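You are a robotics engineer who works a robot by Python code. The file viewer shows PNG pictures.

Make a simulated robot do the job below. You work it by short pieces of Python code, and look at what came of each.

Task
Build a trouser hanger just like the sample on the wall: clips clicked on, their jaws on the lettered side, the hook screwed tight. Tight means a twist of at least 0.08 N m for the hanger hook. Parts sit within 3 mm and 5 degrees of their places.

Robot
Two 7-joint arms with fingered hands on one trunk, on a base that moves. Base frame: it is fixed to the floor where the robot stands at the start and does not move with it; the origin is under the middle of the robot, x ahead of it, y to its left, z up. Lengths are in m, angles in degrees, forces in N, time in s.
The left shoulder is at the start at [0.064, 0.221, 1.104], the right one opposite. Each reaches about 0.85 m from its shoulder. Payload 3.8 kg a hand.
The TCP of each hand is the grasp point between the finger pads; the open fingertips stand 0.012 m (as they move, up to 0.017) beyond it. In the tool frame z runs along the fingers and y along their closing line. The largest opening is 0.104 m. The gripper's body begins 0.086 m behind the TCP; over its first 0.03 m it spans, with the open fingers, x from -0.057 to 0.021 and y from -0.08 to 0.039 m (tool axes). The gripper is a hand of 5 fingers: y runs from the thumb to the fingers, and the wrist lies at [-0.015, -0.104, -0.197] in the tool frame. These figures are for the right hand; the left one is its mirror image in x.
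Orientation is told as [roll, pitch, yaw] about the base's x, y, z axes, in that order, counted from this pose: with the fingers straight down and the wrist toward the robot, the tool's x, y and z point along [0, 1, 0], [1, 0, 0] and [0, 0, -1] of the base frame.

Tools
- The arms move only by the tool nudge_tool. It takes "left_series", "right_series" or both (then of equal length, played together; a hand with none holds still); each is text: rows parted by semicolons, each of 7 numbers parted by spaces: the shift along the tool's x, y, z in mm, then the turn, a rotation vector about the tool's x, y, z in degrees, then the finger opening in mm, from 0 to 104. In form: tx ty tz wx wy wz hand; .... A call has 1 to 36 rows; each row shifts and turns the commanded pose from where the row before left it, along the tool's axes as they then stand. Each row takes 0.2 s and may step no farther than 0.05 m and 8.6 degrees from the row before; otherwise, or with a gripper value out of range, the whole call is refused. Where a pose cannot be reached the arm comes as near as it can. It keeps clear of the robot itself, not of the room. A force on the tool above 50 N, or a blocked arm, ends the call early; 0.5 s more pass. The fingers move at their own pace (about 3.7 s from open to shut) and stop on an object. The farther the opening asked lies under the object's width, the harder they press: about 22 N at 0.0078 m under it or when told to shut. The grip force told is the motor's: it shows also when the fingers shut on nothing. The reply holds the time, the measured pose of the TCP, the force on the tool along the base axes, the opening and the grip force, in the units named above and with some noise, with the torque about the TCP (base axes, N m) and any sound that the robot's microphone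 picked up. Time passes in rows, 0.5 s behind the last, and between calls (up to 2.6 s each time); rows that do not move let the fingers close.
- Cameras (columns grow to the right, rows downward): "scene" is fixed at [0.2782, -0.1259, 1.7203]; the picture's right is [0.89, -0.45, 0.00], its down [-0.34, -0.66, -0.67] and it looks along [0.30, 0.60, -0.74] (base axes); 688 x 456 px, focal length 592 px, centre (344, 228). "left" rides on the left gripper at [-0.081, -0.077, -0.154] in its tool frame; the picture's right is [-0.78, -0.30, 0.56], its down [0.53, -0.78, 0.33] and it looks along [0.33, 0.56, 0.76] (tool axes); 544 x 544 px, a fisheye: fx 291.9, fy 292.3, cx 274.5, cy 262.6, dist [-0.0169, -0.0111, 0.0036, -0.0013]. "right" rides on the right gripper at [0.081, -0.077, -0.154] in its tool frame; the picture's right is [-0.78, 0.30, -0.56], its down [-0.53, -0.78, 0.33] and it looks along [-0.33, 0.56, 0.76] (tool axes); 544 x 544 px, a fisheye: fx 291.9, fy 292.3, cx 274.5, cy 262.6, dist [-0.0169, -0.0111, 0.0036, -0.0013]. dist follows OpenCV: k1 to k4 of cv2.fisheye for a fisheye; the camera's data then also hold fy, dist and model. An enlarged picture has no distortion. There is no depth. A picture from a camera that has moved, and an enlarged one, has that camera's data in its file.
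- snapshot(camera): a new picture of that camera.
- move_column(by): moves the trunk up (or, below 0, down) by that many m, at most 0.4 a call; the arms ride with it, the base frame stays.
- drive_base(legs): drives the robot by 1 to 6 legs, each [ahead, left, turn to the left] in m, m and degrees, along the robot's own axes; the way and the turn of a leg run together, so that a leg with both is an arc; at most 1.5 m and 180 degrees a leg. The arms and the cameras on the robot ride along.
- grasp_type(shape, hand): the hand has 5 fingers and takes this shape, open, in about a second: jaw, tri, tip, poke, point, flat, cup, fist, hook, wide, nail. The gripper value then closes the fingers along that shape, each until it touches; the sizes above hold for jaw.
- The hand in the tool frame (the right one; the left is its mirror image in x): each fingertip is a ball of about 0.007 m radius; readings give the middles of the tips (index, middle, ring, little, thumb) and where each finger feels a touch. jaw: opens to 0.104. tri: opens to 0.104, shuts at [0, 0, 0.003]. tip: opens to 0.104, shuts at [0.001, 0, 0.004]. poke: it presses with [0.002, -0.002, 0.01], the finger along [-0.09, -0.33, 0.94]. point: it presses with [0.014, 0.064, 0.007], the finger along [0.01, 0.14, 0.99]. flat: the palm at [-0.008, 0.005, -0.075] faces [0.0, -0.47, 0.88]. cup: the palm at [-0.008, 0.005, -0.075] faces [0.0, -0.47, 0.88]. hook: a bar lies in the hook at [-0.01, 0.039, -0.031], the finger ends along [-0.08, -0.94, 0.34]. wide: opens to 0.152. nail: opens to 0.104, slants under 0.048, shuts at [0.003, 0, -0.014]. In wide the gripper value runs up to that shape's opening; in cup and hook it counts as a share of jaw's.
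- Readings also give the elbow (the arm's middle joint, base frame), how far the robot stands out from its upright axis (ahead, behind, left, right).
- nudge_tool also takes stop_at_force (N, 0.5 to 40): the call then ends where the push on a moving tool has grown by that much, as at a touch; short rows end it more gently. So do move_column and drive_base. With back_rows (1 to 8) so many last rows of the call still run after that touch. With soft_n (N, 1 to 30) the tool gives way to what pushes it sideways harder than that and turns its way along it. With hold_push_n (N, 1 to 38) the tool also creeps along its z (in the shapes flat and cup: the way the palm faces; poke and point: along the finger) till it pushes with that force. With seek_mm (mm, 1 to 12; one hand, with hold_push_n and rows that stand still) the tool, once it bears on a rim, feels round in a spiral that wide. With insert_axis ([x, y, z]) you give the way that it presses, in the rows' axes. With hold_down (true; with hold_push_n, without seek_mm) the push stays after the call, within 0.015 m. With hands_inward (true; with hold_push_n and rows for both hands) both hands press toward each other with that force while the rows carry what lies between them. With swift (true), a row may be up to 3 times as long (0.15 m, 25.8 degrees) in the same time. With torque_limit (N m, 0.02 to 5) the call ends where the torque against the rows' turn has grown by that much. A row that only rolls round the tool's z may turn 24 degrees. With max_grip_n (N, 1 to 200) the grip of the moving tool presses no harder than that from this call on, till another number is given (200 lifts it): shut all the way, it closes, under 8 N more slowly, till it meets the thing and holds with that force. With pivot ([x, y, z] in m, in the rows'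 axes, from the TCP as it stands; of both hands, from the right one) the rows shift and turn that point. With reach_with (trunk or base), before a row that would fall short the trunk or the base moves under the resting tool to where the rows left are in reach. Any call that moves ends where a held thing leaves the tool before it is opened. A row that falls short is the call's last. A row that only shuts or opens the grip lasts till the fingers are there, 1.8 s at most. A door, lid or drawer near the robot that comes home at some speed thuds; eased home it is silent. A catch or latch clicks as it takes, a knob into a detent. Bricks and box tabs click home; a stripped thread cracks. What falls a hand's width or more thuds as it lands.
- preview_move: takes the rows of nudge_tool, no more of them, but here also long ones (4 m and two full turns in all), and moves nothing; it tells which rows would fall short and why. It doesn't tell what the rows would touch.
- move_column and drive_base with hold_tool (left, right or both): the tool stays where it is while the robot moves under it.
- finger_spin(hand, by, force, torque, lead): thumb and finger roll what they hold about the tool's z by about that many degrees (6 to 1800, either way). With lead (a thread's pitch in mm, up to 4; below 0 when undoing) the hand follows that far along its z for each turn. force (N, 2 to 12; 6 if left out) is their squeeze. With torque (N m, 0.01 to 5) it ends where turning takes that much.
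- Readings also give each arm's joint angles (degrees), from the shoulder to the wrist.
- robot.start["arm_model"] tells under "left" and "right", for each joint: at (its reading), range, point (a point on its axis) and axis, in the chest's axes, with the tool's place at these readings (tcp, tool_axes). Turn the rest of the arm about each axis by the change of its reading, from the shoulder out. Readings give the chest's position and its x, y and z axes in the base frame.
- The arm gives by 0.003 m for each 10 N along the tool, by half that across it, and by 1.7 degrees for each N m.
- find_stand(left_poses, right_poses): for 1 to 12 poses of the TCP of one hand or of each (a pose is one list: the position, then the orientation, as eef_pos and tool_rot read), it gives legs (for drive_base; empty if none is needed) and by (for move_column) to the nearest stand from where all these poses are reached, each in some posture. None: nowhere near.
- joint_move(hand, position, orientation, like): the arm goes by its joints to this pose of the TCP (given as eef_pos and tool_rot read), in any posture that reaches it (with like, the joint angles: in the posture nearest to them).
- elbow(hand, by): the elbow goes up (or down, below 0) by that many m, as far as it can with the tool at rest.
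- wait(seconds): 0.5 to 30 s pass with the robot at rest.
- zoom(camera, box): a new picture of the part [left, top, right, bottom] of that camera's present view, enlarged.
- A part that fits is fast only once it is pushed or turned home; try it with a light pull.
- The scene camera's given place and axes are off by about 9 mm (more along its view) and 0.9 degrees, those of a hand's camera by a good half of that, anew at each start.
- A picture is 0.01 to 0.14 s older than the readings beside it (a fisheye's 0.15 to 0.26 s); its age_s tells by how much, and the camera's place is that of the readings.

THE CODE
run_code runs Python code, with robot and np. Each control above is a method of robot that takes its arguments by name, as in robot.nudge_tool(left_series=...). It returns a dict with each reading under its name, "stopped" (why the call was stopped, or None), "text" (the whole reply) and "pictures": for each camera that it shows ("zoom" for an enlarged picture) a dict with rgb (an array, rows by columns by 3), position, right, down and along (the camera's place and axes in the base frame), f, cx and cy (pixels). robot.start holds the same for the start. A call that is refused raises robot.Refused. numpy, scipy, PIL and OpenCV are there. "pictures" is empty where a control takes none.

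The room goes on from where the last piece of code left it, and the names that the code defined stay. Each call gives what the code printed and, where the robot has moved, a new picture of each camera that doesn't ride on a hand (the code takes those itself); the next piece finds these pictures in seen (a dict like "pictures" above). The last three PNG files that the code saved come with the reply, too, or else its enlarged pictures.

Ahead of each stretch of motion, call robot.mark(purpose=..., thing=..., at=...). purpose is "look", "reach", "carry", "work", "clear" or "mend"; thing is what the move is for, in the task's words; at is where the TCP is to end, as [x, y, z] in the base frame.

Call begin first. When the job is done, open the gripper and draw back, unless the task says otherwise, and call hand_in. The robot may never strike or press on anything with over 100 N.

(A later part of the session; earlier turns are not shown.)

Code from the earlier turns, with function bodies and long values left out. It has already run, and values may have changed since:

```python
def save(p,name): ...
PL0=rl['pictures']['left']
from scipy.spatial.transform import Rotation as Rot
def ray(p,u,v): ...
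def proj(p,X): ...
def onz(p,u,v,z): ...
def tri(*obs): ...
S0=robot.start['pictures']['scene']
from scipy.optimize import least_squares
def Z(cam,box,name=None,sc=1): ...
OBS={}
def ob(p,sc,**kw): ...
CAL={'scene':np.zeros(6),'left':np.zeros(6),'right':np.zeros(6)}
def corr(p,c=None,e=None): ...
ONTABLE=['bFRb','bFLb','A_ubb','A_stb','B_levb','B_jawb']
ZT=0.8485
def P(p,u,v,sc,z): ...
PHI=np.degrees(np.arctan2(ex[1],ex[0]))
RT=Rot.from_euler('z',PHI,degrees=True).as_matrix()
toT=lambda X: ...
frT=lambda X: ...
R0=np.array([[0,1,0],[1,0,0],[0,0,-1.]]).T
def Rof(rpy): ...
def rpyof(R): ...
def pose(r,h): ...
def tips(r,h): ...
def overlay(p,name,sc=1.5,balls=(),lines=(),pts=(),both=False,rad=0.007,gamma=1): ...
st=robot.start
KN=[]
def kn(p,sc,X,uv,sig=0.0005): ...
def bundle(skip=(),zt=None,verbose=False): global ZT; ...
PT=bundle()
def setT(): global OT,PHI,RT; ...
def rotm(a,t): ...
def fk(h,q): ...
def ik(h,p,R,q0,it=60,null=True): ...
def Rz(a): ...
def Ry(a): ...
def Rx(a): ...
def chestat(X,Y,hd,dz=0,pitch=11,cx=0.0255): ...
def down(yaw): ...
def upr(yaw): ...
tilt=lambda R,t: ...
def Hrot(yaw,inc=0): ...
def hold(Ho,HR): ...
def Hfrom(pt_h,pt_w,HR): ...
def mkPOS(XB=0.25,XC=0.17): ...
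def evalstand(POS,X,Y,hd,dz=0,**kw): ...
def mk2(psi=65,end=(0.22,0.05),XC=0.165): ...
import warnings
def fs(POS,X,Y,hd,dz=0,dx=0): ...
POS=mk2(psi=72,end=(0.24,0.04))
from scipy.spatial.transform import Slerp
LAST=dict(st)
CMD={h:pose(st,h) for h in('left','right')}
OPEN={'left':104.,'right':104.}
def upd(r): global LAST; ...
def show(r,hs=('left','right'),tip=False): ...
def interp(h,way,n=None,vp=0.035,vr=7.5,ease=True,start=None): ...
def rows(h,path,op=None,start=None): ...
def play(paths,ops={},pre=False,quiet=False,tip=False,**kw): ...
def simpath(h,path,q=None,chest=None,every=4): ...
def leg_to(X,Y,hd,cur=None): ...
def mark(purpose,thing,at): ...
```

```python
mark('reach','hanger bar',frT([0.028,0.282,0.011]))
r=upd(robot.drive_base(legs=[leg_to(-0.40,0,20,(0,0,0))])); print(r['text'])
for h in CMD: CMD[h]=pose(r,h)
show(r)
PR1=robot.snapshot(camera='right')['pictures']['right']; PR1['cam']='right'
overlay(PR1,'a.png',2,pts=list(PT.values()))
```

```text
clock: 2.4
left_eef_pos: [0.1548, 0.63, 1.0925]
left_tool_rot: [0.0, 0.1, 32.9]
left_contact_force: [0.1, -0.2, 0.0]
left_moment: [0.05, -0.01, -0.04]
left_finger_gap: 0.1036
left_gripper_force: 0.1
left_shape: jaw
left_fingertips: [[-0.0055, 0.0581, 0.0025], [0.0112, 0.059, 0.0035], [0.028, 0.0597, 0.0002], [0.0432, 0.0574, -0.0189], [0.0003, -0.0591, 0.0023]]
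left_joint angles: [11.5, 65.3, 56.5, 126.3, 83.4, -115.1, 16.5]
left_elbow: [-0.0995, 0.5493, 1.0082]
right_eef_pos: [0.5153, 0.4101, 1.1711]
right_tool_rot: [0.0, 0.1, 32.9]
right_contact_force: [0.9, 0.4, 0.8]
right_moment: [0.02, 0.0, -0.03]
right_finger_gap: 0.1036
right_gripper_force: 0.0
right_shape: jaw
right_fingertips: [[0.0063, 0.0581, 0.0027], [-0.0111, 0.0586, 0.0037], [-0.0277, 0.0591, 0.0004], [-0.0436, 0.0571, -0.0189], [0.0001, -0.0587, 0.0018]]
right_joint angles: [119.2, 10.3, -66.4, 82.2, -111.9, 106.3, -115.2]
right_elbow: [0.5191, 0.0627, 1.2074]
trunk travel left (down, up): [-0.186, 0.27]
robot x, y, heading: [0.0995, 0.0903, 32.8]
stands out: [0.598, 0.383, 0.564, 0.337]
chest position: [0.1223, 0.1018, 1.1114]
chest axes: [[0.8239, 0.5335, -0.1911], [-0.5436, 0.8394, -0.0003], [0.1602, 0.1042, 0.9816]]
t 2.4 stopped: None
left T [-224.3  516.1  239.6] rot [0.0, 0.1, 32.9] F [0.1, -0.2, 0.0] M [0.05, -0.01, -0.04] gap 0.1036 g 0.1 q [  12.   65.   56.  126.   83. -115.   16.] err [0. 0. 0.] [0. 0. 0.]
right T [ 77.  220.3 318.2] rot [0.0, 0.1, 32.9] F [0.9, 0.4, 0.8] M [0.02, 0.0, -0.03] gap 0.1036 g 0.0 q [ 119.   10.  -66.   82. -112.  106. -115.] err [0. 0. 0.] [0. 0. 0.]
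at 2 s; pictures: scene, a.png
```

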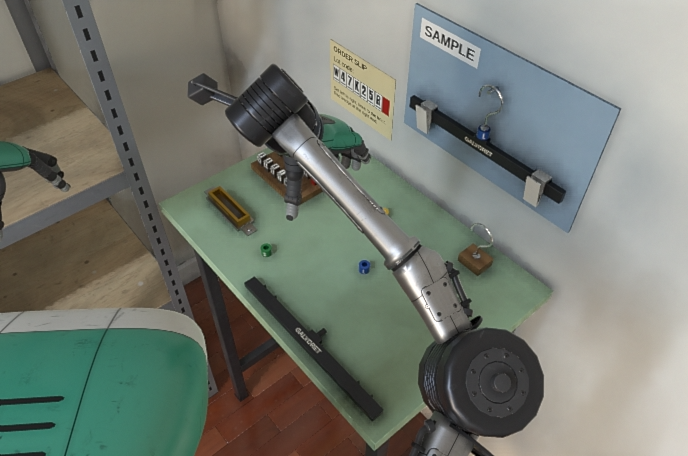

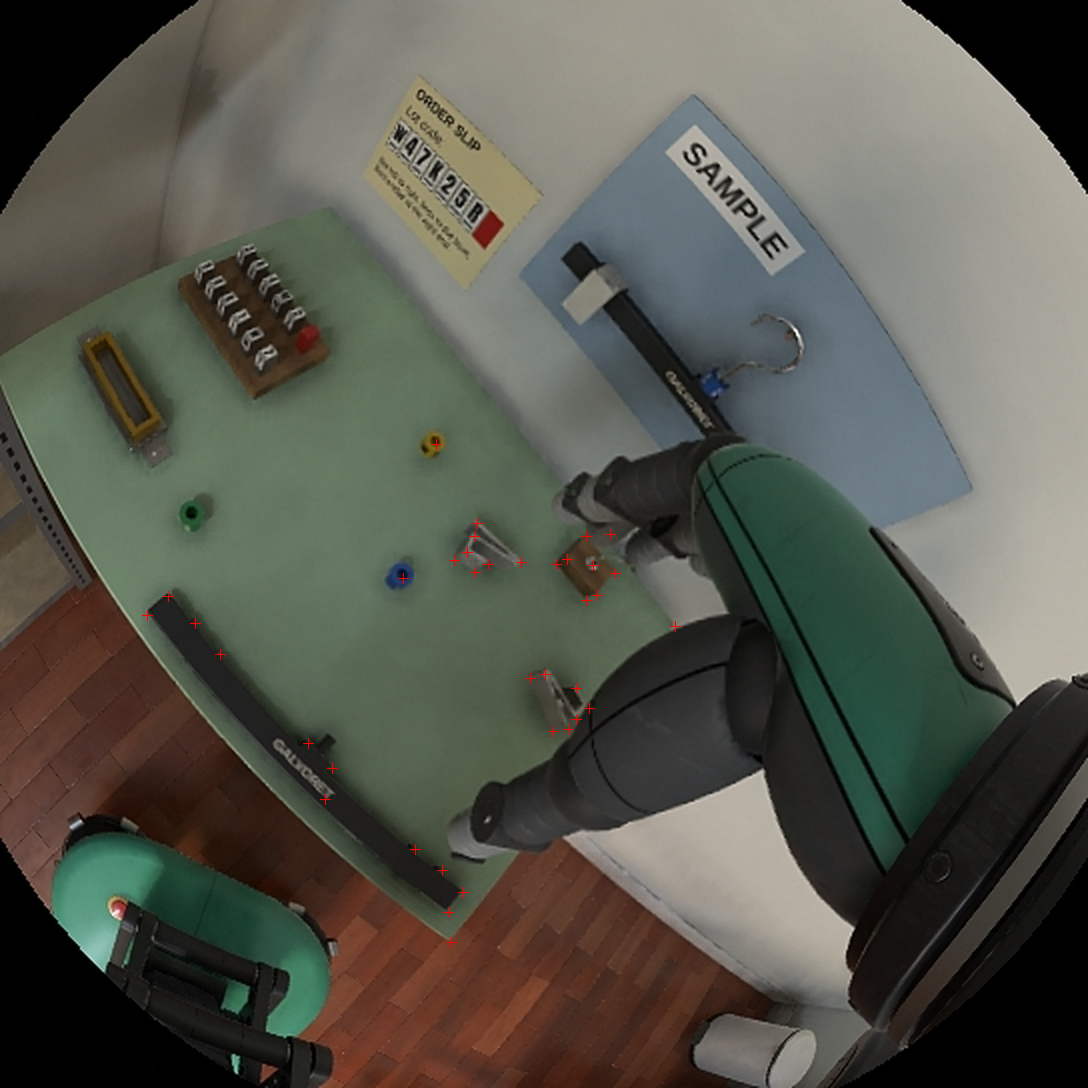

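```python
def snap(cam):
    p=robot.snapshot(camera=cam)['pictures'][cam]; p['cam']=cam; return p
def Zat(cam,X,half,name=None,sc=None,**kw):
    p=snap(cam); q=corr(p); u,v=proj(q,X); s=half*p['f']/np.linalg.norm(X-q['position']); H_,W_=p['rgb'].shape[:2]
    sx=s*W_/H_; box=[max(0,u-sx),max(0,v-s),min(W_,u+sx),min(H_,v+s)]
    z=Z(cam,np.round(box)); sc=sc or (1.5 if cam=='scene' else 2)
    if name: overlay(z,name,sc,**kw)
    return z
z1=Zat('right',(PT['barLt']+PT['bossL'])/2-[0,0.01,0],0.10,'a.png',gamma=0.7)
z2=Zat('right',PT['A_st'],0.12,'b.png')
z3=Zat('scene',PT['ribR1'],0.05,'c.png',gamma=0.7)
```

```text
at 2 s; pictures: a.png, b.png, c.png
```

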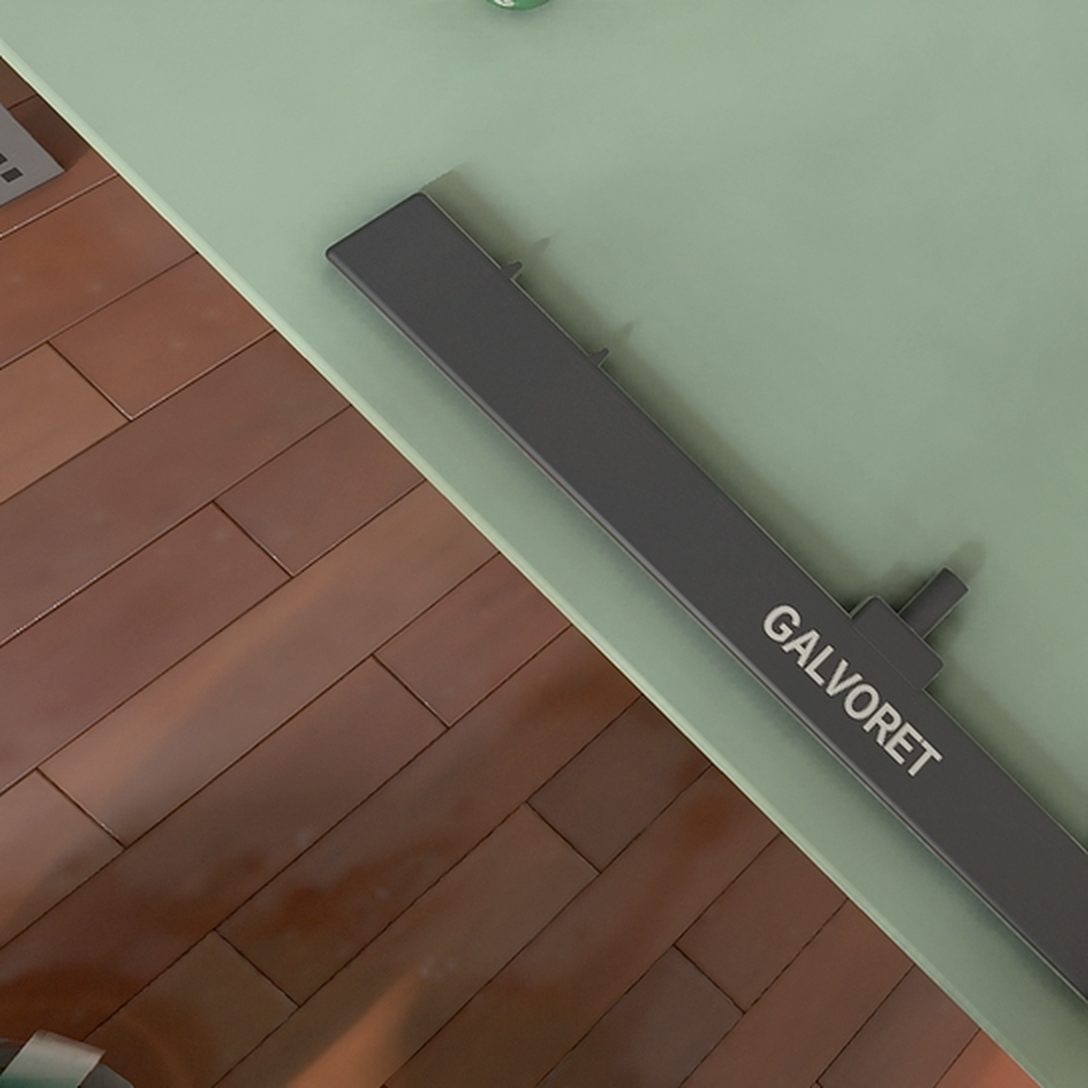

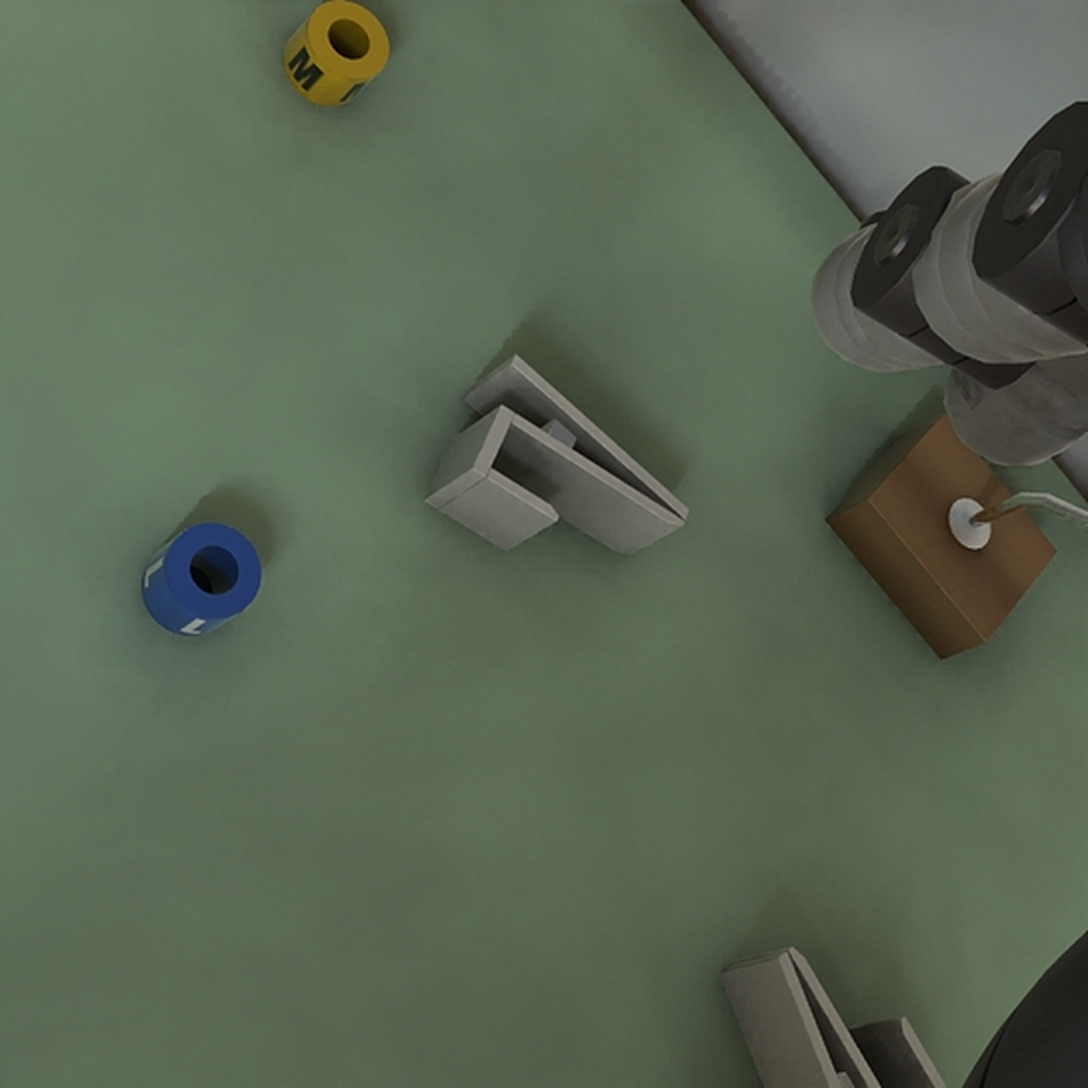

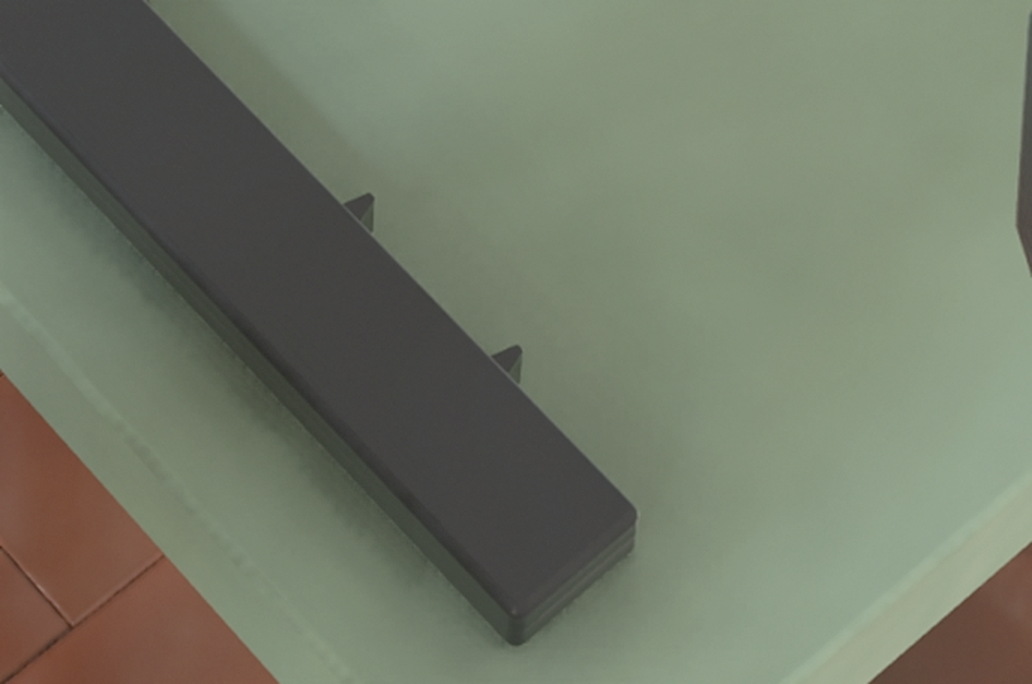

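```python
z4=Zat('left',(PT['barLt']+PT['bossL'])/2,0.085,'a.png',gamma=0.7)
z5=Zat('left',(PT['A_st']+PT['B_jaw'])/2+[0.01,0,0.02],0.13,'b.png')
z6=Zat('scene',PT['blue'],0.03,'c.png')
```

```text
at 2 s; pictures: a.png, b.png, c.png
```

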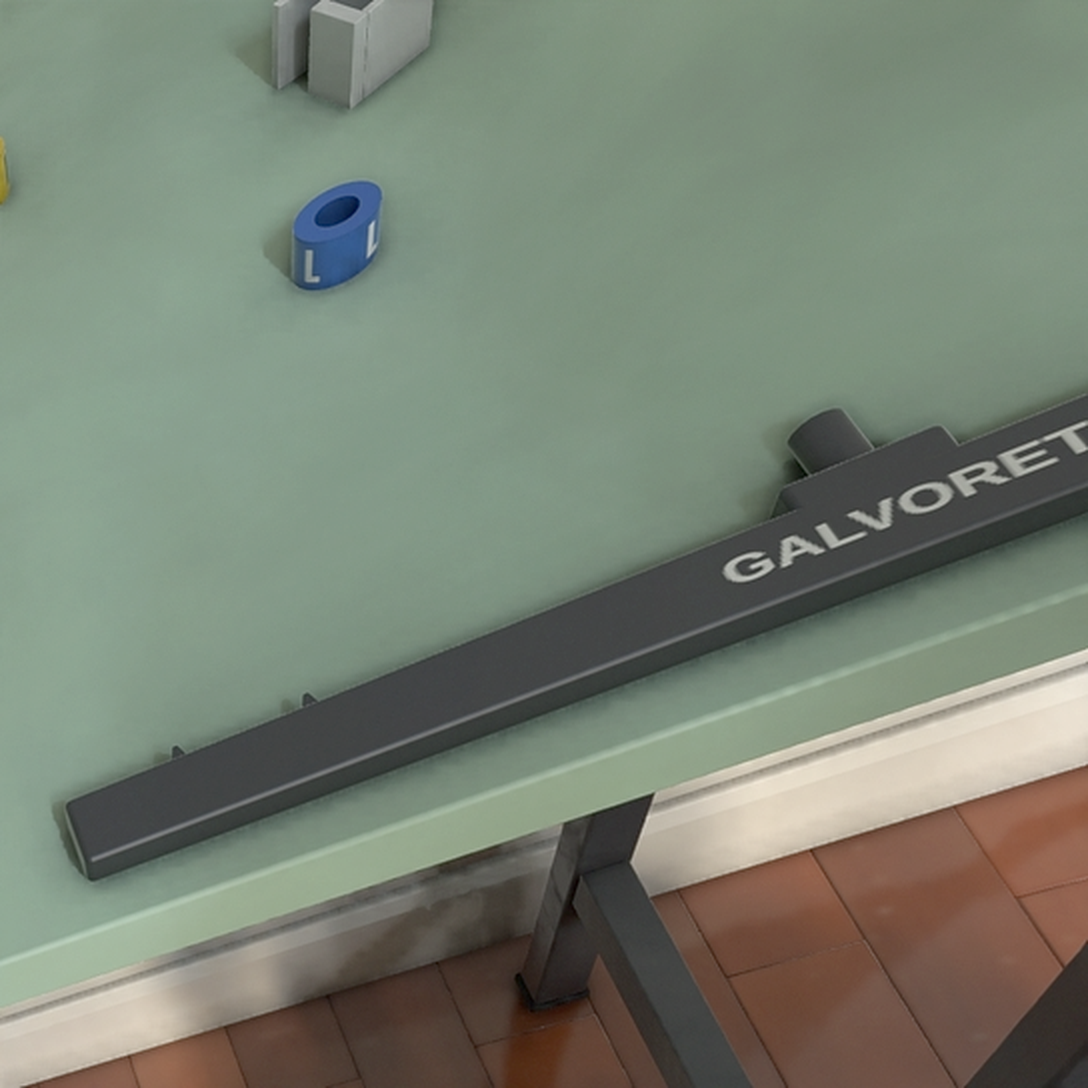

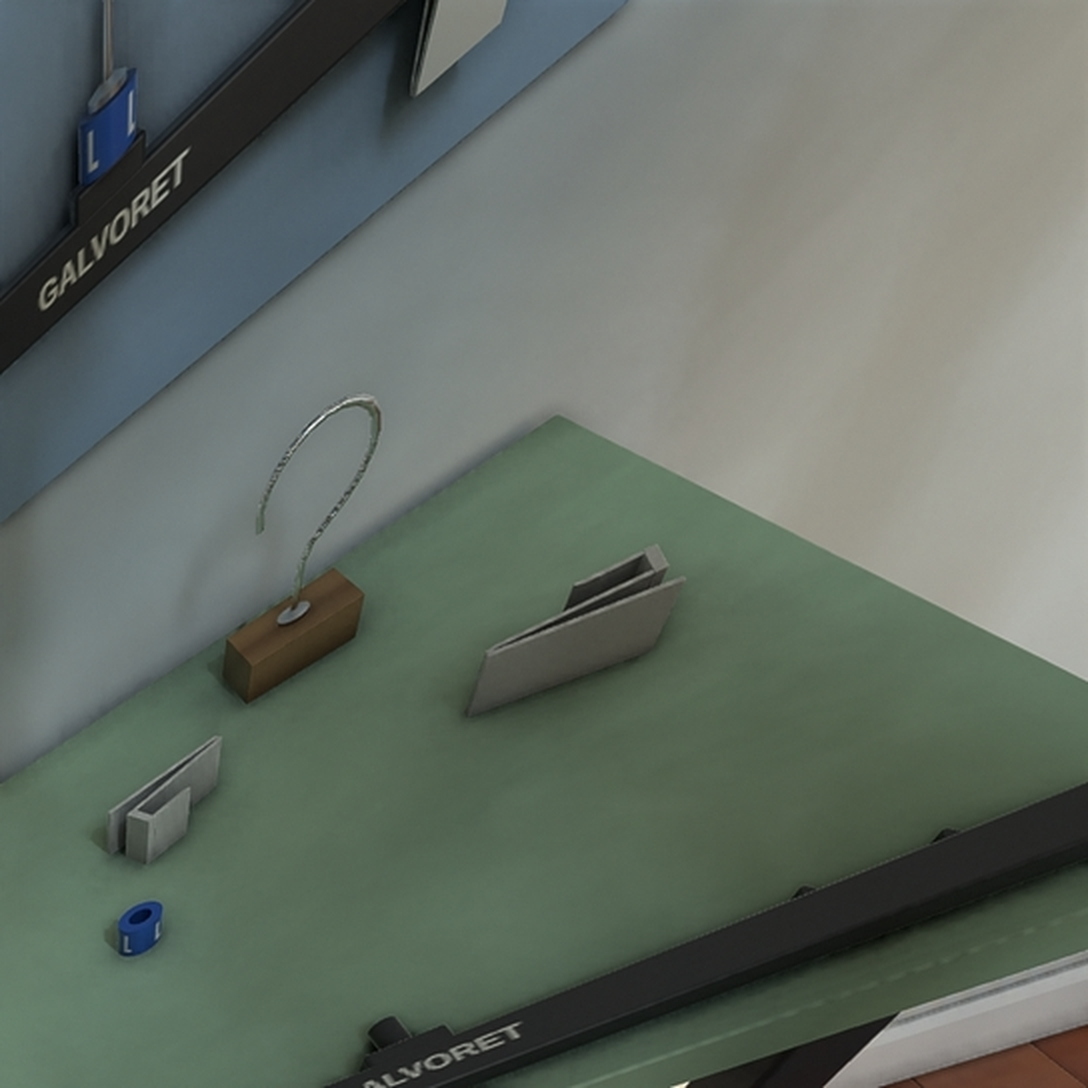

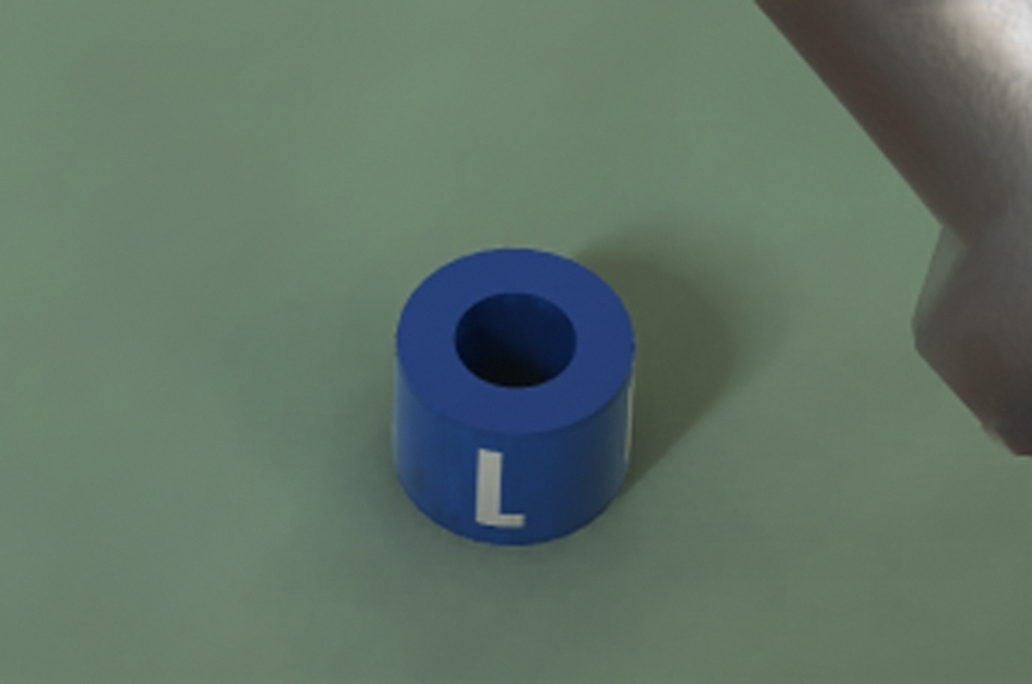

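```python
ob(z1,2,ribL1=(521,262),ribL2=(607,349),barLt=(420,190),barLb=(324,253),bossL=(876,595),bossR=(945,664),Tfoot=(912,776))
ob(z2,2,yel=(348.5,39.5),blue=(214,570),A_lev=(516,354),A_jaw=(690,511),A_uf=(502,405),A_ub=(472,471),A_ubb=(425,500),A_st=(558,518),A_stb=(507,550),bFL=(870,500),bFLb=(826,519),bFR=(986,643),bFRb=(941,659),bBR=(1057,550),disc=(970,524),B_jawb=(723,969),B_st=(905,1019))
ob(z3,1.5,ribR1=(519,346),ribR2=(371,194))
ob(z4,2,ribL1=(175,747),ribL2=(306,694),blue=(337.5,211),A_ubb=(351,109))
ob(z5,2,blue=(141,915),bFL=(248,661),bFLb=(247,704),bBL=(225,640),bBR=(334,568),bFR=(365,593),bFRb=(355,639),disc=(293,612),htip=(259,531),B_lev=(686,578),B_jaw=(487,656),B_jawb=(469,717),B_ub=(656,545),B_uf=(668,565),B_st=(575,583),tBR=(557,415),A_jaw=(217,736),A_ubb=(147,865))
ob(z6,1.5,blue=(515.5,340))
PT=bundle(skip=('bossL','bossR')); setT()
for k in PT: print(k,PT[k],np.round(toT(PT[k])*1000,1))
print([np.round((proj(corr(p),X)-(u,v))/p['f']*np.linalg.norm(X-p['position'])*1000,1).tolist() for p,X,u,v,s in KN])
zb_=PT['blue'][2]; print('ring OD',np.linalg.norm(P(z6,397,340,1.5,zb_)-P(z6,635,340,1.5,zb_)),'ID',np.linalg.norm(P(z6,455,340,1.5,zb_)-P(z6,577,340,1.5,zb_)))
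print('spigot D',np.linalg.norm(P(z1,945,568,2,ZT+.005)-P(z1,969,592,2,ZT+.005)), toT(P(z1,957,578,2,ZT+.005)), toT(P(z1,910,628,2,ZT+.01)))
```

```text
scene [-1.6252 -3.7277 11.8086] [0.3051 0.4785 0.1535]
left [ 4.3343 -2.5239 -9.544 ] [-0.1796  0.2602  0.2809]
right [ 3.3115 -8.586   8.8391] [-0.2861  0.1001  0.2332]
table z 0.8484701220449393 rms 0.5641442364829136 max 3.3802054095626537
left [-0.1  0.1  0.1] [-0.02 -0.02  0.02]
left [-0.   0.2  0.2] [ 0.07  0.02 -0.01]
right [-0.3 -0.2  0. ] [-0.03  0.02  0.  ]
right [ 0.2  0.1 -0. ] [ 0.03 -0.01 -0.02]
12.984665054288575 [0.4906 0.1778 0.8485]
bFL [0.8018 0.4135 0.8687] [356.2 159.8  20.3]
bBL [0.8417 0.4234 0.8671] [397.4 160.4  18.6]
bBR [0.852 0.374 0.868] [396.3 110.   19.6]
bFR [0.8131 0.3652 0.8685] [356.3 110.1  20. ]
bFRb [0.8134 0.3652 0.8484] [356.7 110.1  -0.1]
bFLb [0.8023 0.414  0.8486] [356.8 160.2   0.1]
disc [0.8269 0.3939 0.8706] [376.3 135.1  22.2]
htip [0.8219 0.4157 0.9205] [376.3 157.4  72.1]
A_lev [0.7237 0.4875 0.8741] [296.8 249.4  25.6]
A_jaw [0.7453 0.4346 0.8745] [305.9 193.   26. ]
A_ub [0.6974 0.4677 0.8749] [266.7 236.   26.4]
A_uf [0.7132 0.4781 0.8743] [284.4 242.6  25.8]
A_ubb [0.6977 0.4681 0.8484] [267.1 236.3  -0.1]
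A_st [0.7114 0.4486 0.8743] [276.  214.3  25.8]
A_stb [0.7111 0.4483 0.8483] [275.7 214.   -0.2]
B_lev [0.6955 0.2786 0.8743] [222.4  52.2  25.8]
B_jaw [0.7048 0.3348 0.8742] [244.  104.9  25.8]
B_ub [0.728  0.2815 0.874 ] [254.6  47.7  25.5]
B_uf [0.7093 0.2811 0.8744] [236.3  51.6  25.9]
B_st [0.7269 0.305  0.8746] [258.8  70.9  26.2]
B_levb [0.6955 0.2784 0.8485] [222.3  51.9   0. ]
B_jawb [0.7049 0.3349 0.8487] [244.1 104.9   0.2]
ribR1 [0.523  0.2444 0.8594] [46.6 57.6 10.9]
ribR2 [0.5157 0.2746 0.8596] [46.2 88.7 11.1]
barRt [0.5264 0.2151 0.8585] [43.3 28.3 10. ]
barRb [0.5037 0.2097 0.8589] [19.9 28.1 10.5]
tFR [0.4906 0.1778 0.8469] [ 0.   0.  -1.6]
ribL1 [0.4568 0.5193 0.8582] [ 43.8 340.4   9.8]
ribL2 [0.464  0.4889 0.8584] [ 44.  309.1   9.9]
barLt [0.4459 0.5472 0.8569] [ 39.5 370.    8.5]
barLb [0.4233 0.541  0.8582] [ 16.1 369.1   9.7]
Tfoot [0.4772 0.3509 0.86  ] [ 25.8 171.7  11.5]
tBR [0.9154 0.2757 0.8477] [435.9  -0.   -0.8]
yel [0.7332 0.5756 0.8646] [325.7 333.1  16.2]
blue [0.6345 0.4747 0.8644] [207.  257.   15.9]
[[0.0, 0.2], [0.2, -0.5], [0.2, 0.1], [0.1, -0.1], [0.2, -0.0], [-0.2, 0.3], [-0.3, -0.2], [-0.0, -0.1], [0.1, -0.0], [0.2, -0.6]]
ring OD 0.02115983808041551 ID 0.010846639664563108
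spigot D 0.009817812546627079 [0.0674 0.1995 0.005 ] [0.05   0.1998 0.01  ]
at 2 s; pictures: none, as the robot has not moved
```

```python
bd=(PT['ribL1']+PT['ribL2']-PT['ribR1']-PT['ribR2']); bd[2]=0; bd/=np.linalg.norm(bd); bu=np.cross(bd,[0,0,1.])
bc=(PT['barLt']+PT['barLb']+PT['barRt']+PT['barRb'])/4; bc[2]=ZT+0.0055
byaw=np.degrees(np.arctan2(bu[1],bu[0]))-PHI; print(toT(bc),byaw)
G=0.083
pg=bc+bd*G; Rg=down(byaw)@Ry(4)
print('z axis',RT.T@Rg[:,2], 'ring finger height rel', (Rg@[-0.028,0,0])[2])
path=interp('right',[(pg+[0,0,0.045],Rg)],n=14)
play({'right':path},{'right':38},pre=True)
mark('reach','hanger bar',pg+[0,0,0.008])
r=play({'right':path},{'right':38},tip=True)
z1=Zat('right',pg,0.10,'a.png',gamma=0.7,balls=tips(r,'right'),pts=[PT[k] for k in('ribL1','ribL2','barLt','barLb','Tfoot')])
```

```text
[0.0297 0.1989 0.0055] 0.5685243117742864
z axis [-0.0007  0.0698 -0.9976] ring finger height rel -0.001953181264835508
14 rows: every row is in reach
right fingertips at the last pose, as now bent (base frame): [[0.51, 0.477, 0.896], [0.515, 0.461, 0.894], [0.519, 0.444, 0.897], [0.521, 0.428, 0.915], [0.398, 0.444, 0.897]]
t 5.6 stopped: None
right T [ 28.4 280.4  50.6] rot [4.0, -0.2, 13.8] F [-0.3, -0.2, 0.9] M [-0.01, -0.01, 0.03] gap 0.0387 g 0.1 q [ 106.    2.  -96.   92. -121.   93.  -69.] err [-0.1 -1.5  0.1] [ 0.  -0.2  0.2]
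  tips [[5.6, 26.8, 3.8], [-11.1, 26.5, 4.2], [-27.0, 26.4, 1.1], [-42.1, 30.4, -12.4], [0.0, -26.2, 3.2]]
{"right joints allow a turn about the tool's z of": [70.0, -80.0]}
at 6 s; pictures: scene, a.png
```

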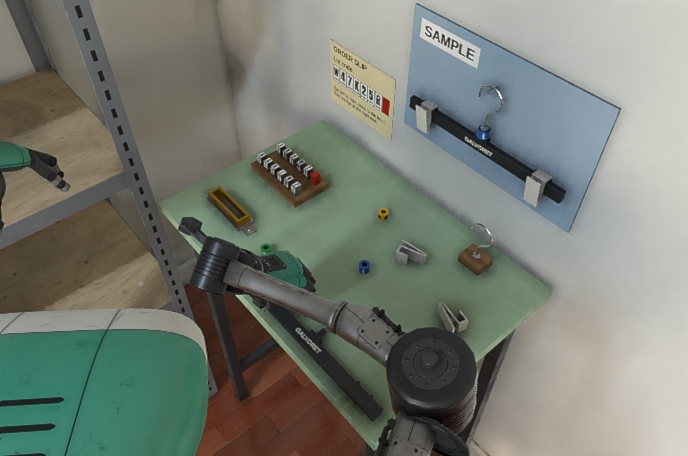

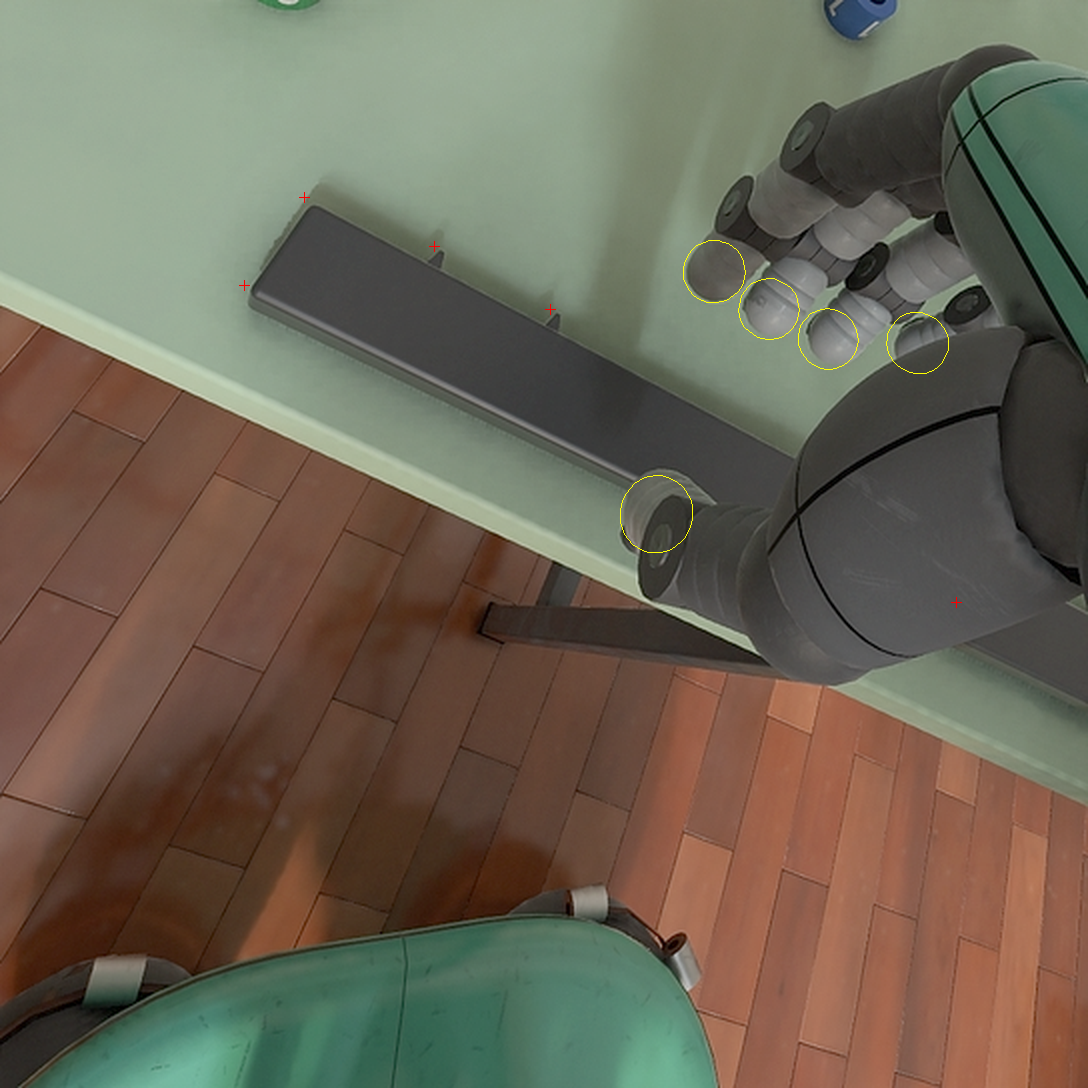

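```python
ob(z1,2,ribL1=(441,253),ribL2=(557,314),barLt=(312,203),barLb=(250,294))
def corr(p,c=None,e=None):
    c=CAL[p['cam']] if c is None else c
    R=np.array([p['right'],p['down'],p['along']]).T
    q=dict(p); q['position']=p['position']+R@c[:3]; R2=R@Rot.from_rotvec(c[3:6]).as_matrix()
    if e is not None:
        q['position']=q['position']+e[:3]; R2=Rot.from_rotvec(e[3:]).as_matrix()@R2
    q['f']=p['f']*(1+c[6])
    if 'fy' in p: q['fy']=p['fy']*(1+c[6])
    q['right'],q['down'],q['along']=R2.T; return q
for c in CAL: CAL[c]=np.r_[CAL[c][:6],0]
def bundle(skip=('bossL','bossR','tFR_'),zt=None,fs=0.007):
    keys=[k for k,o in OBS.items() if len(o)>1 and k not in skip]
    X0=np.array([tri(*[(corr(p),u,v) for p,u,v in OBS[k]])[0] for k in keys])
    cams=['scene','left','right']
    sid=lambda p:(p['cam'],)+tuple(np.round(p['position'],4))
    shots=sorted({sid(p) for k in keys for p,u,v in OBS[k] if p['cam']!='scene'}); n0=22+6*len(shots)
    def res(x):
        C={c:x[7*i:7*i+7] for i,c in enumerate(cams)}; z=x[21]; E=dict(zip(shots,x[22:n0].reshape(-1,6))); X=x[n0:].reshape(-1,3); r=[]; cache={}
        for k,Pp in zip(keys,X):
            sg=0.0008 if k.startswith(('bar','t')) else 0.0002
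            for p,u,v in OBS[k]:
                if id(p) not in cache: cache[id(p)]=corr(p,C[p['cam']],E.get(sid(p)))
                r+=list((proj(cache[id(p)],Pp)-(u,v))/np.hypot(0.6,sg*p['f']/np.linalg.norm(Pp-p['position'])))
            if k in ONTABLE: r.append((Pp[2]-z)/0.0004)
        for p,Pp,u,v,sig in KN:
            q=corr(p,C[p['cam']]); r+=list((proj(q,Pp)-(u,v))/(sig*p['f']/np.linalg.norm(Pp-p['position'])))
        for c in cams:
            s=(np.array([0.006,0.006,0.012]),0.009) if c=='scene' else (np.array([0.004,0.004,0.008]),0.006)
            r+=list(C[c][:3]/s[0])+list(C[c][3:6]/s[1])+[C[c][6]/fs]
        for e in E.values(): r+=list(e[:3]/0.0005)+list(e[3:]/0.0015)
        if zt: r.append((z-zt)/0.0005)
        return np.array(r)
    x0=np.concatenate([CAL[c] for c in cams]+[[0.85],np.zeros(6*len(shots)),X0.ravel()])
    s=least_squares(res,x0,loss='soft_l1',f_scale=2.5,x_scale=0.001,max_nfev=14)
    for i,c in enumerate(cams): CAL[c]=s.x[7*i:7*i+7]; print(c,CAL[c][:3]*1000,np.degrees(CAL[c][3:6]),CAL[c][6])
    print('table z',s.x[21],'cost',s.cost,'max',abs(s.fun).max())
    for k,e in zip(shots,s.x[22:n0].reshape(-1,6)): print(k[0],np.round(e[:3]*1000,1),np.round(np.degrees(e[3:]),2))
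    global ZT; ZT=s.x[21]
    return dict(zip(keys,s.x[n0:].reshape(-1,3)))
PT=bundle(); setT()
for k in ('ribL1','ribL2','ribR1','ribR2','barLt','barLb','barRt','barRb','Tfoot','blue','disc','A_ub','B_ub'): print(k,PT[k],np.round(toT(PT[k])*1000,1))
for uv in [(640,371),(760,440)]: print(toT(P(z1,*uv,2,ZT+0.0105)))
for uv in [(600,469),(1050,690)]: print(toT(P(z1,*uv,2,ZT+0.001)))
```

```text
scene [-1.1093 -4.8479  9.3567] [0.2163 0.4235 0.1681] 0.00398774657038554
left [ 4.0846 -2.8562 -9.7249] [-0.2312  0.3434  0.285 ] -0.00044228154429392004
right [ 3.2985 -8.9371  8.0561] [-0.3657  0.0755  0.1662] 0.0014081500251125934
table z 0.8498314666489215 cost 59.37309362278918 max 3.8307112480919328
left [ 0.1 -0.1  0. ] [-0.04 -0.02  0.  ]
left [0.1 0.1 0.2] [ 0.06 -0.01 -0.02]
right [ 0.   0.5 -0. ] [0.05 0.   0.01]
right [-0.4 -0.4 -0.1] [-0.08  0.04 -0.03]
right [0.2 0.  0.1] [ 0.02 -0.02  0.01]
13.046678665067622 [0.4897 0.1774 0.8498]
ribL1 [0.456  0.5181 0.8595] [ 44.1 339.5   9.6]
ribL2 [0.4633 0.4878 0.8597] [ 44.4 308.3   9.8]
ribR1 [0.5222 0.244  0.8607] [46.7 57.5 10.9]
ribR2 [0.5148 0.2741 0.8609] [46.3 88.5 11.1]
barLt [0.4452 0.5459 0.8585] [ 39.8 369.    8.6]
barLb [0.4225 0.5398 0.8597] [ 16.3 368.1   9.9]
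barRt [0.5256 0.2148 0.8598] [43.4 28.3 10. ]
barRb [0.503  0.2094 0.8603] [20.1 28.1 10.5]
Tfoot [0.4764 0.3502 0.8614] [ 26.  171.3  11.6]
blue [0.6332 0.4736 0.8656] [206.7 256.2  15.8]
disc [0.8248 0.393  0.8719] [375.1 134.4  22.1]
A_ub [0.6958 0.4666 0.8762] [266.  235.2  26.3]
B_ub [0.7264 0.2809 0.8754] [254.   47.4  25.5]
[0.0415 0.2825 0.0105]
[0.0407 0.2446 0.0105]
[0.0183 0.2794 0.001 ]
[0.0196 0.1238 0.001 ]
at 6 s; pictures: none, as the robot has not moved
```

```python
pg=frT([0.0293,0.2815,0]); Rg=down(0.55)@Ry(4)
zs=[0.042,0.035,0.028,0.022,0.018]+list(np.arange(0.0165,0.006,-0.001))
r=play({'right':[(pg+[0,0,z],Rg) for z in zs]},{'right':34},stop_at_force=2.5,tip=True)
print(r['text']); print(np.round([toT(t)*1000 for t in tips(r,'right')],1))
z1=Zat('right',pg,0.06,'a.png',gamma=0.7,balls=tips(r,'right'))
```

```text
t 8.9 stopped: stopped in row 13 (right hand): the force on the tool changed by as much as was asked; the commanded pose now lies on the row's line, as far along as the tool got
right T [ 28.3 279.6  13.2] rot [3.8, -0.3, 13.8] F [0.4, 0.2, 2.1] M [-0.04, -0.04, 0.01] gap 0.0352 g 0.1 q [ 104.    1. -100.   91. -124.   90.  -67.] err [-0.5 -2.1  6.7] [-0.1 -0.3  0.2]
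  tips [[6.1, 23.6, 4.8], [-11.6, 23.6, 3.5], [-26.0, 25.6, 1.0], [-42.8, 26.3, -11.8], [0.5, -24.6, 3.2]]
{'right_touch': [None, [-0.0149, 0.0221, 0.0111], None, None, None], "right joints allow a turn about the tool's z of": [70.0, -80.0], 'stopped in row 13 (right hand)': "the force on the tool changed by as much as was asked; the commanded pose now lies on the row's line, as far along as the tool got"}
clock: 8.9
left_eef_pos: [0.1548, 0.629, 1.0922]
left_tool_rot: [0.0, 0.0, 32.9]
left_contact_force: [0.6, -0.3, -0.6]
left_moment: [0.01, 0.02, -0.02]
left_finger_gap: 0.1036
left_gripper_force: 0.1
left_shape: jaw
left_fingertips: [[-0.0055, 0.0581, 0.0025], [0.0112, 0.059, 0.0035], [0.028, 0.0597, 0.0002], [0.0432, 0.0574, -0.0189], [0.0003, -0.0591, 0.0023]]
left_joint angles: [11.5, 65.3, 56.5, 126.3, 83.4, -115.2, 16.5]
left_elbow: [-0.0995, 0.5493, 1.0082]
right_eef_pos: [0.4542, 0.4562, 0.863]
right_tool_rot: [3.8, -0.3, 13.8]
right_contact_force: [0.4, 0.2, 2.1]
right_moment: [-0.04, -0.04, 0.01]
right_finger_gap: 0.0352
right_gripper_force: 0.1
right_shape: jaw
right_fingertips: [[0.0061, 0.0236, 0.0048], [-0.0116, 0.0236, 0.0035], [-0.026, 0.0256, 0.001], [-0.0428, 0.0263, -0.0118], [0.0005, -0.0246, 0.0032]]
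right_touch: [-, [-0.0149, 0.0221, 0.0111], -, -, -]
right_joint angles: [103.6, 1.3, -99.8, 91.4, -123.8, 90.4, -66.8]
right_elbow: [0.51, 0.1126, 1.1134]
right joints allow a turn about the tool's z of: [70.0, -80.0]
trunk travel left (down, up): [-0.186, 0.27]
robot x, y, heading: [0.0994, 0.0901, 32.8]
stands out: [0.554, 0.383, 0.564, 0.337]
chest position: [0.1228, 0.102, 1.1118]
chest axes: [[0.8242, 0.5333, -0.1906], [-0.5432, 0.8396, 0.0], [0.16, 0.1036, 0.9817]]
stopped in row 13 (right hand): the force on the tool changed by as much as was asked; the commanded pose now lies on the row's line, as far along as the tool got
[[ 51.9 286.3   8.9]
 [ 52.1 268.6   9. ]
 [ 54.3 254.   10.6]
 [ 55.2 236.4  22.2]
 [  3.7 280.    9.9]]
at 9 s; pictures: scene, a.png
```

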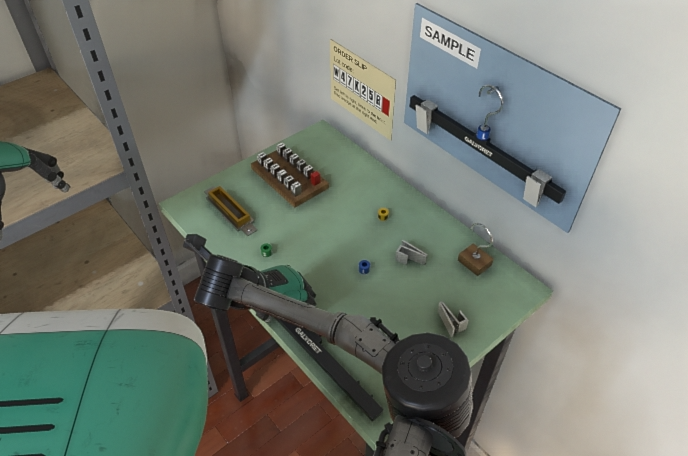

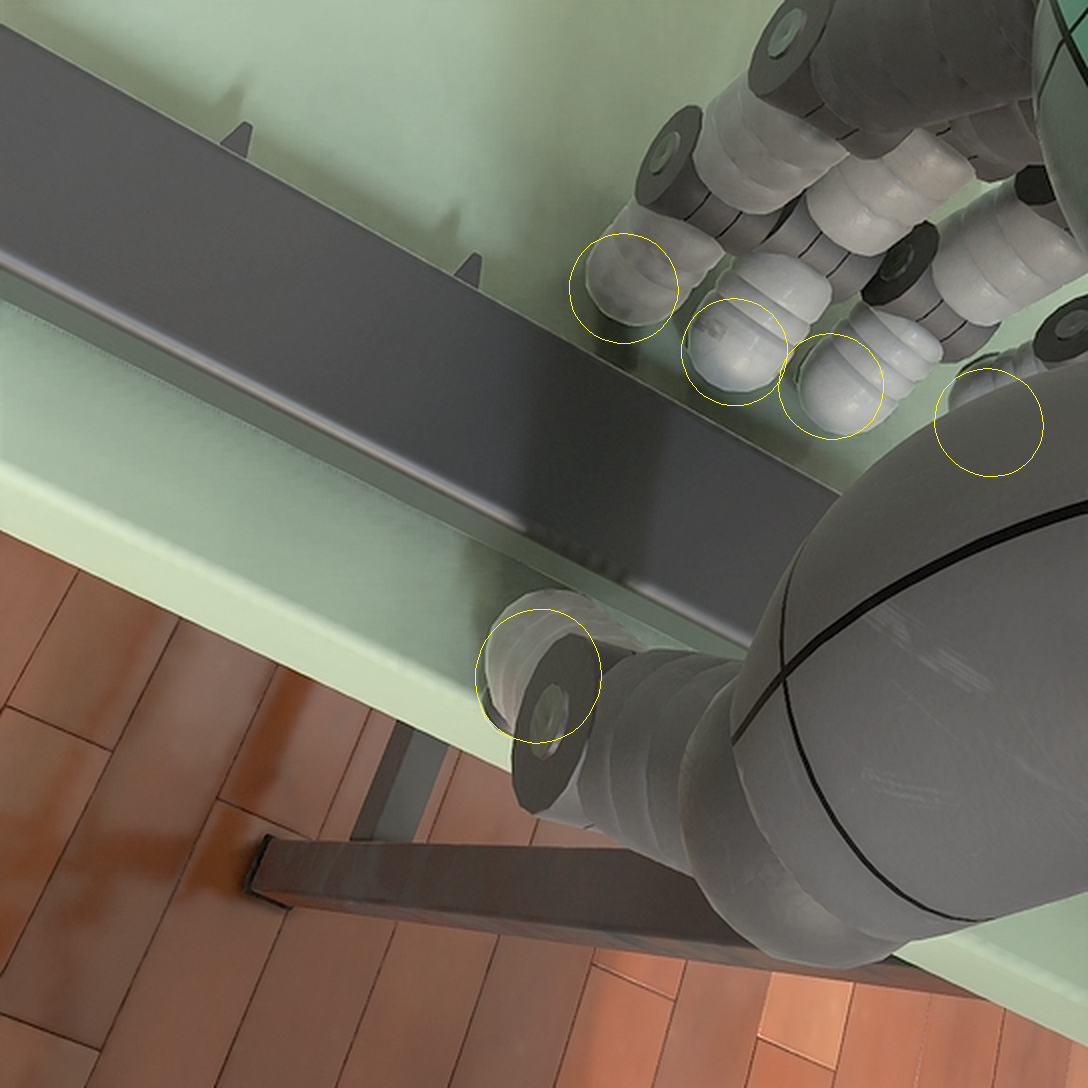

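```python
p,R=CMD['right']
R2=R@Rx(-1.6); print('thumb dz',((R2-R)@[0,-0.022,0])[2])
p2=p+RT@[0.0008,0,-0.0006]
r=play({'right':[(p2,R2)]*8},{'right':12},tip=True)
print(np.round([toT(t)*1000 for t in tips(r,'right')],1))
z1=Zat('right',pg,0.06,'a.png',gamma=0.7,balls=tips(r,'right'))
z2=Zat('left',pg+[0,0,0.01],0.05,'b.png',gamma=0.7)
```

```text
thumb dz -0.0006128722333911639
t 10.7 stopped: None
right T [ 31.2 280.8  12.1] rot [4.0, -1.7, 13.8] F [0.4, -0.3, 1.9] M [0.02, -0.01, 0.0] gap 0.0213 g 21.7 q [ 104.    1. -100.   92. -125.   91.  -66.] err [ 1.7  1.6 -0.5] [0.1 0.2 0.1]
  tips [[5.2, 17.7, 4.4], [-11.3, 16.2, 2.6], [-27.5, 16.0, -0.5], [-42.7, 15.7, -11.6], [1.5, -15.1, 2.3]]
{'left_mean force': [0.14, -0.11, 0.07], 'right_mean force': [-0.2, -0.37, 1.32], 'right_touch': [[0.0062, 0.0144, 0.0036], [-0.0101, 0.0114, 0.0031], [-0.027, 0.0112, -0.0001], None, [0.0003, -0.0111, 0.0014]], "right joints allow a turn about the tool's z of": [70.0, -80.0]}
[[ 48.9 286.5   8.6]
 [ 47.6 269.9   9.2]
 [ 47.6 253.5  11.1]
 [ 47.2 237.6  21.1]
 [ 16.1 282.2   9.4]]
at 11 s; pictures: scene, a.png, b.png
```

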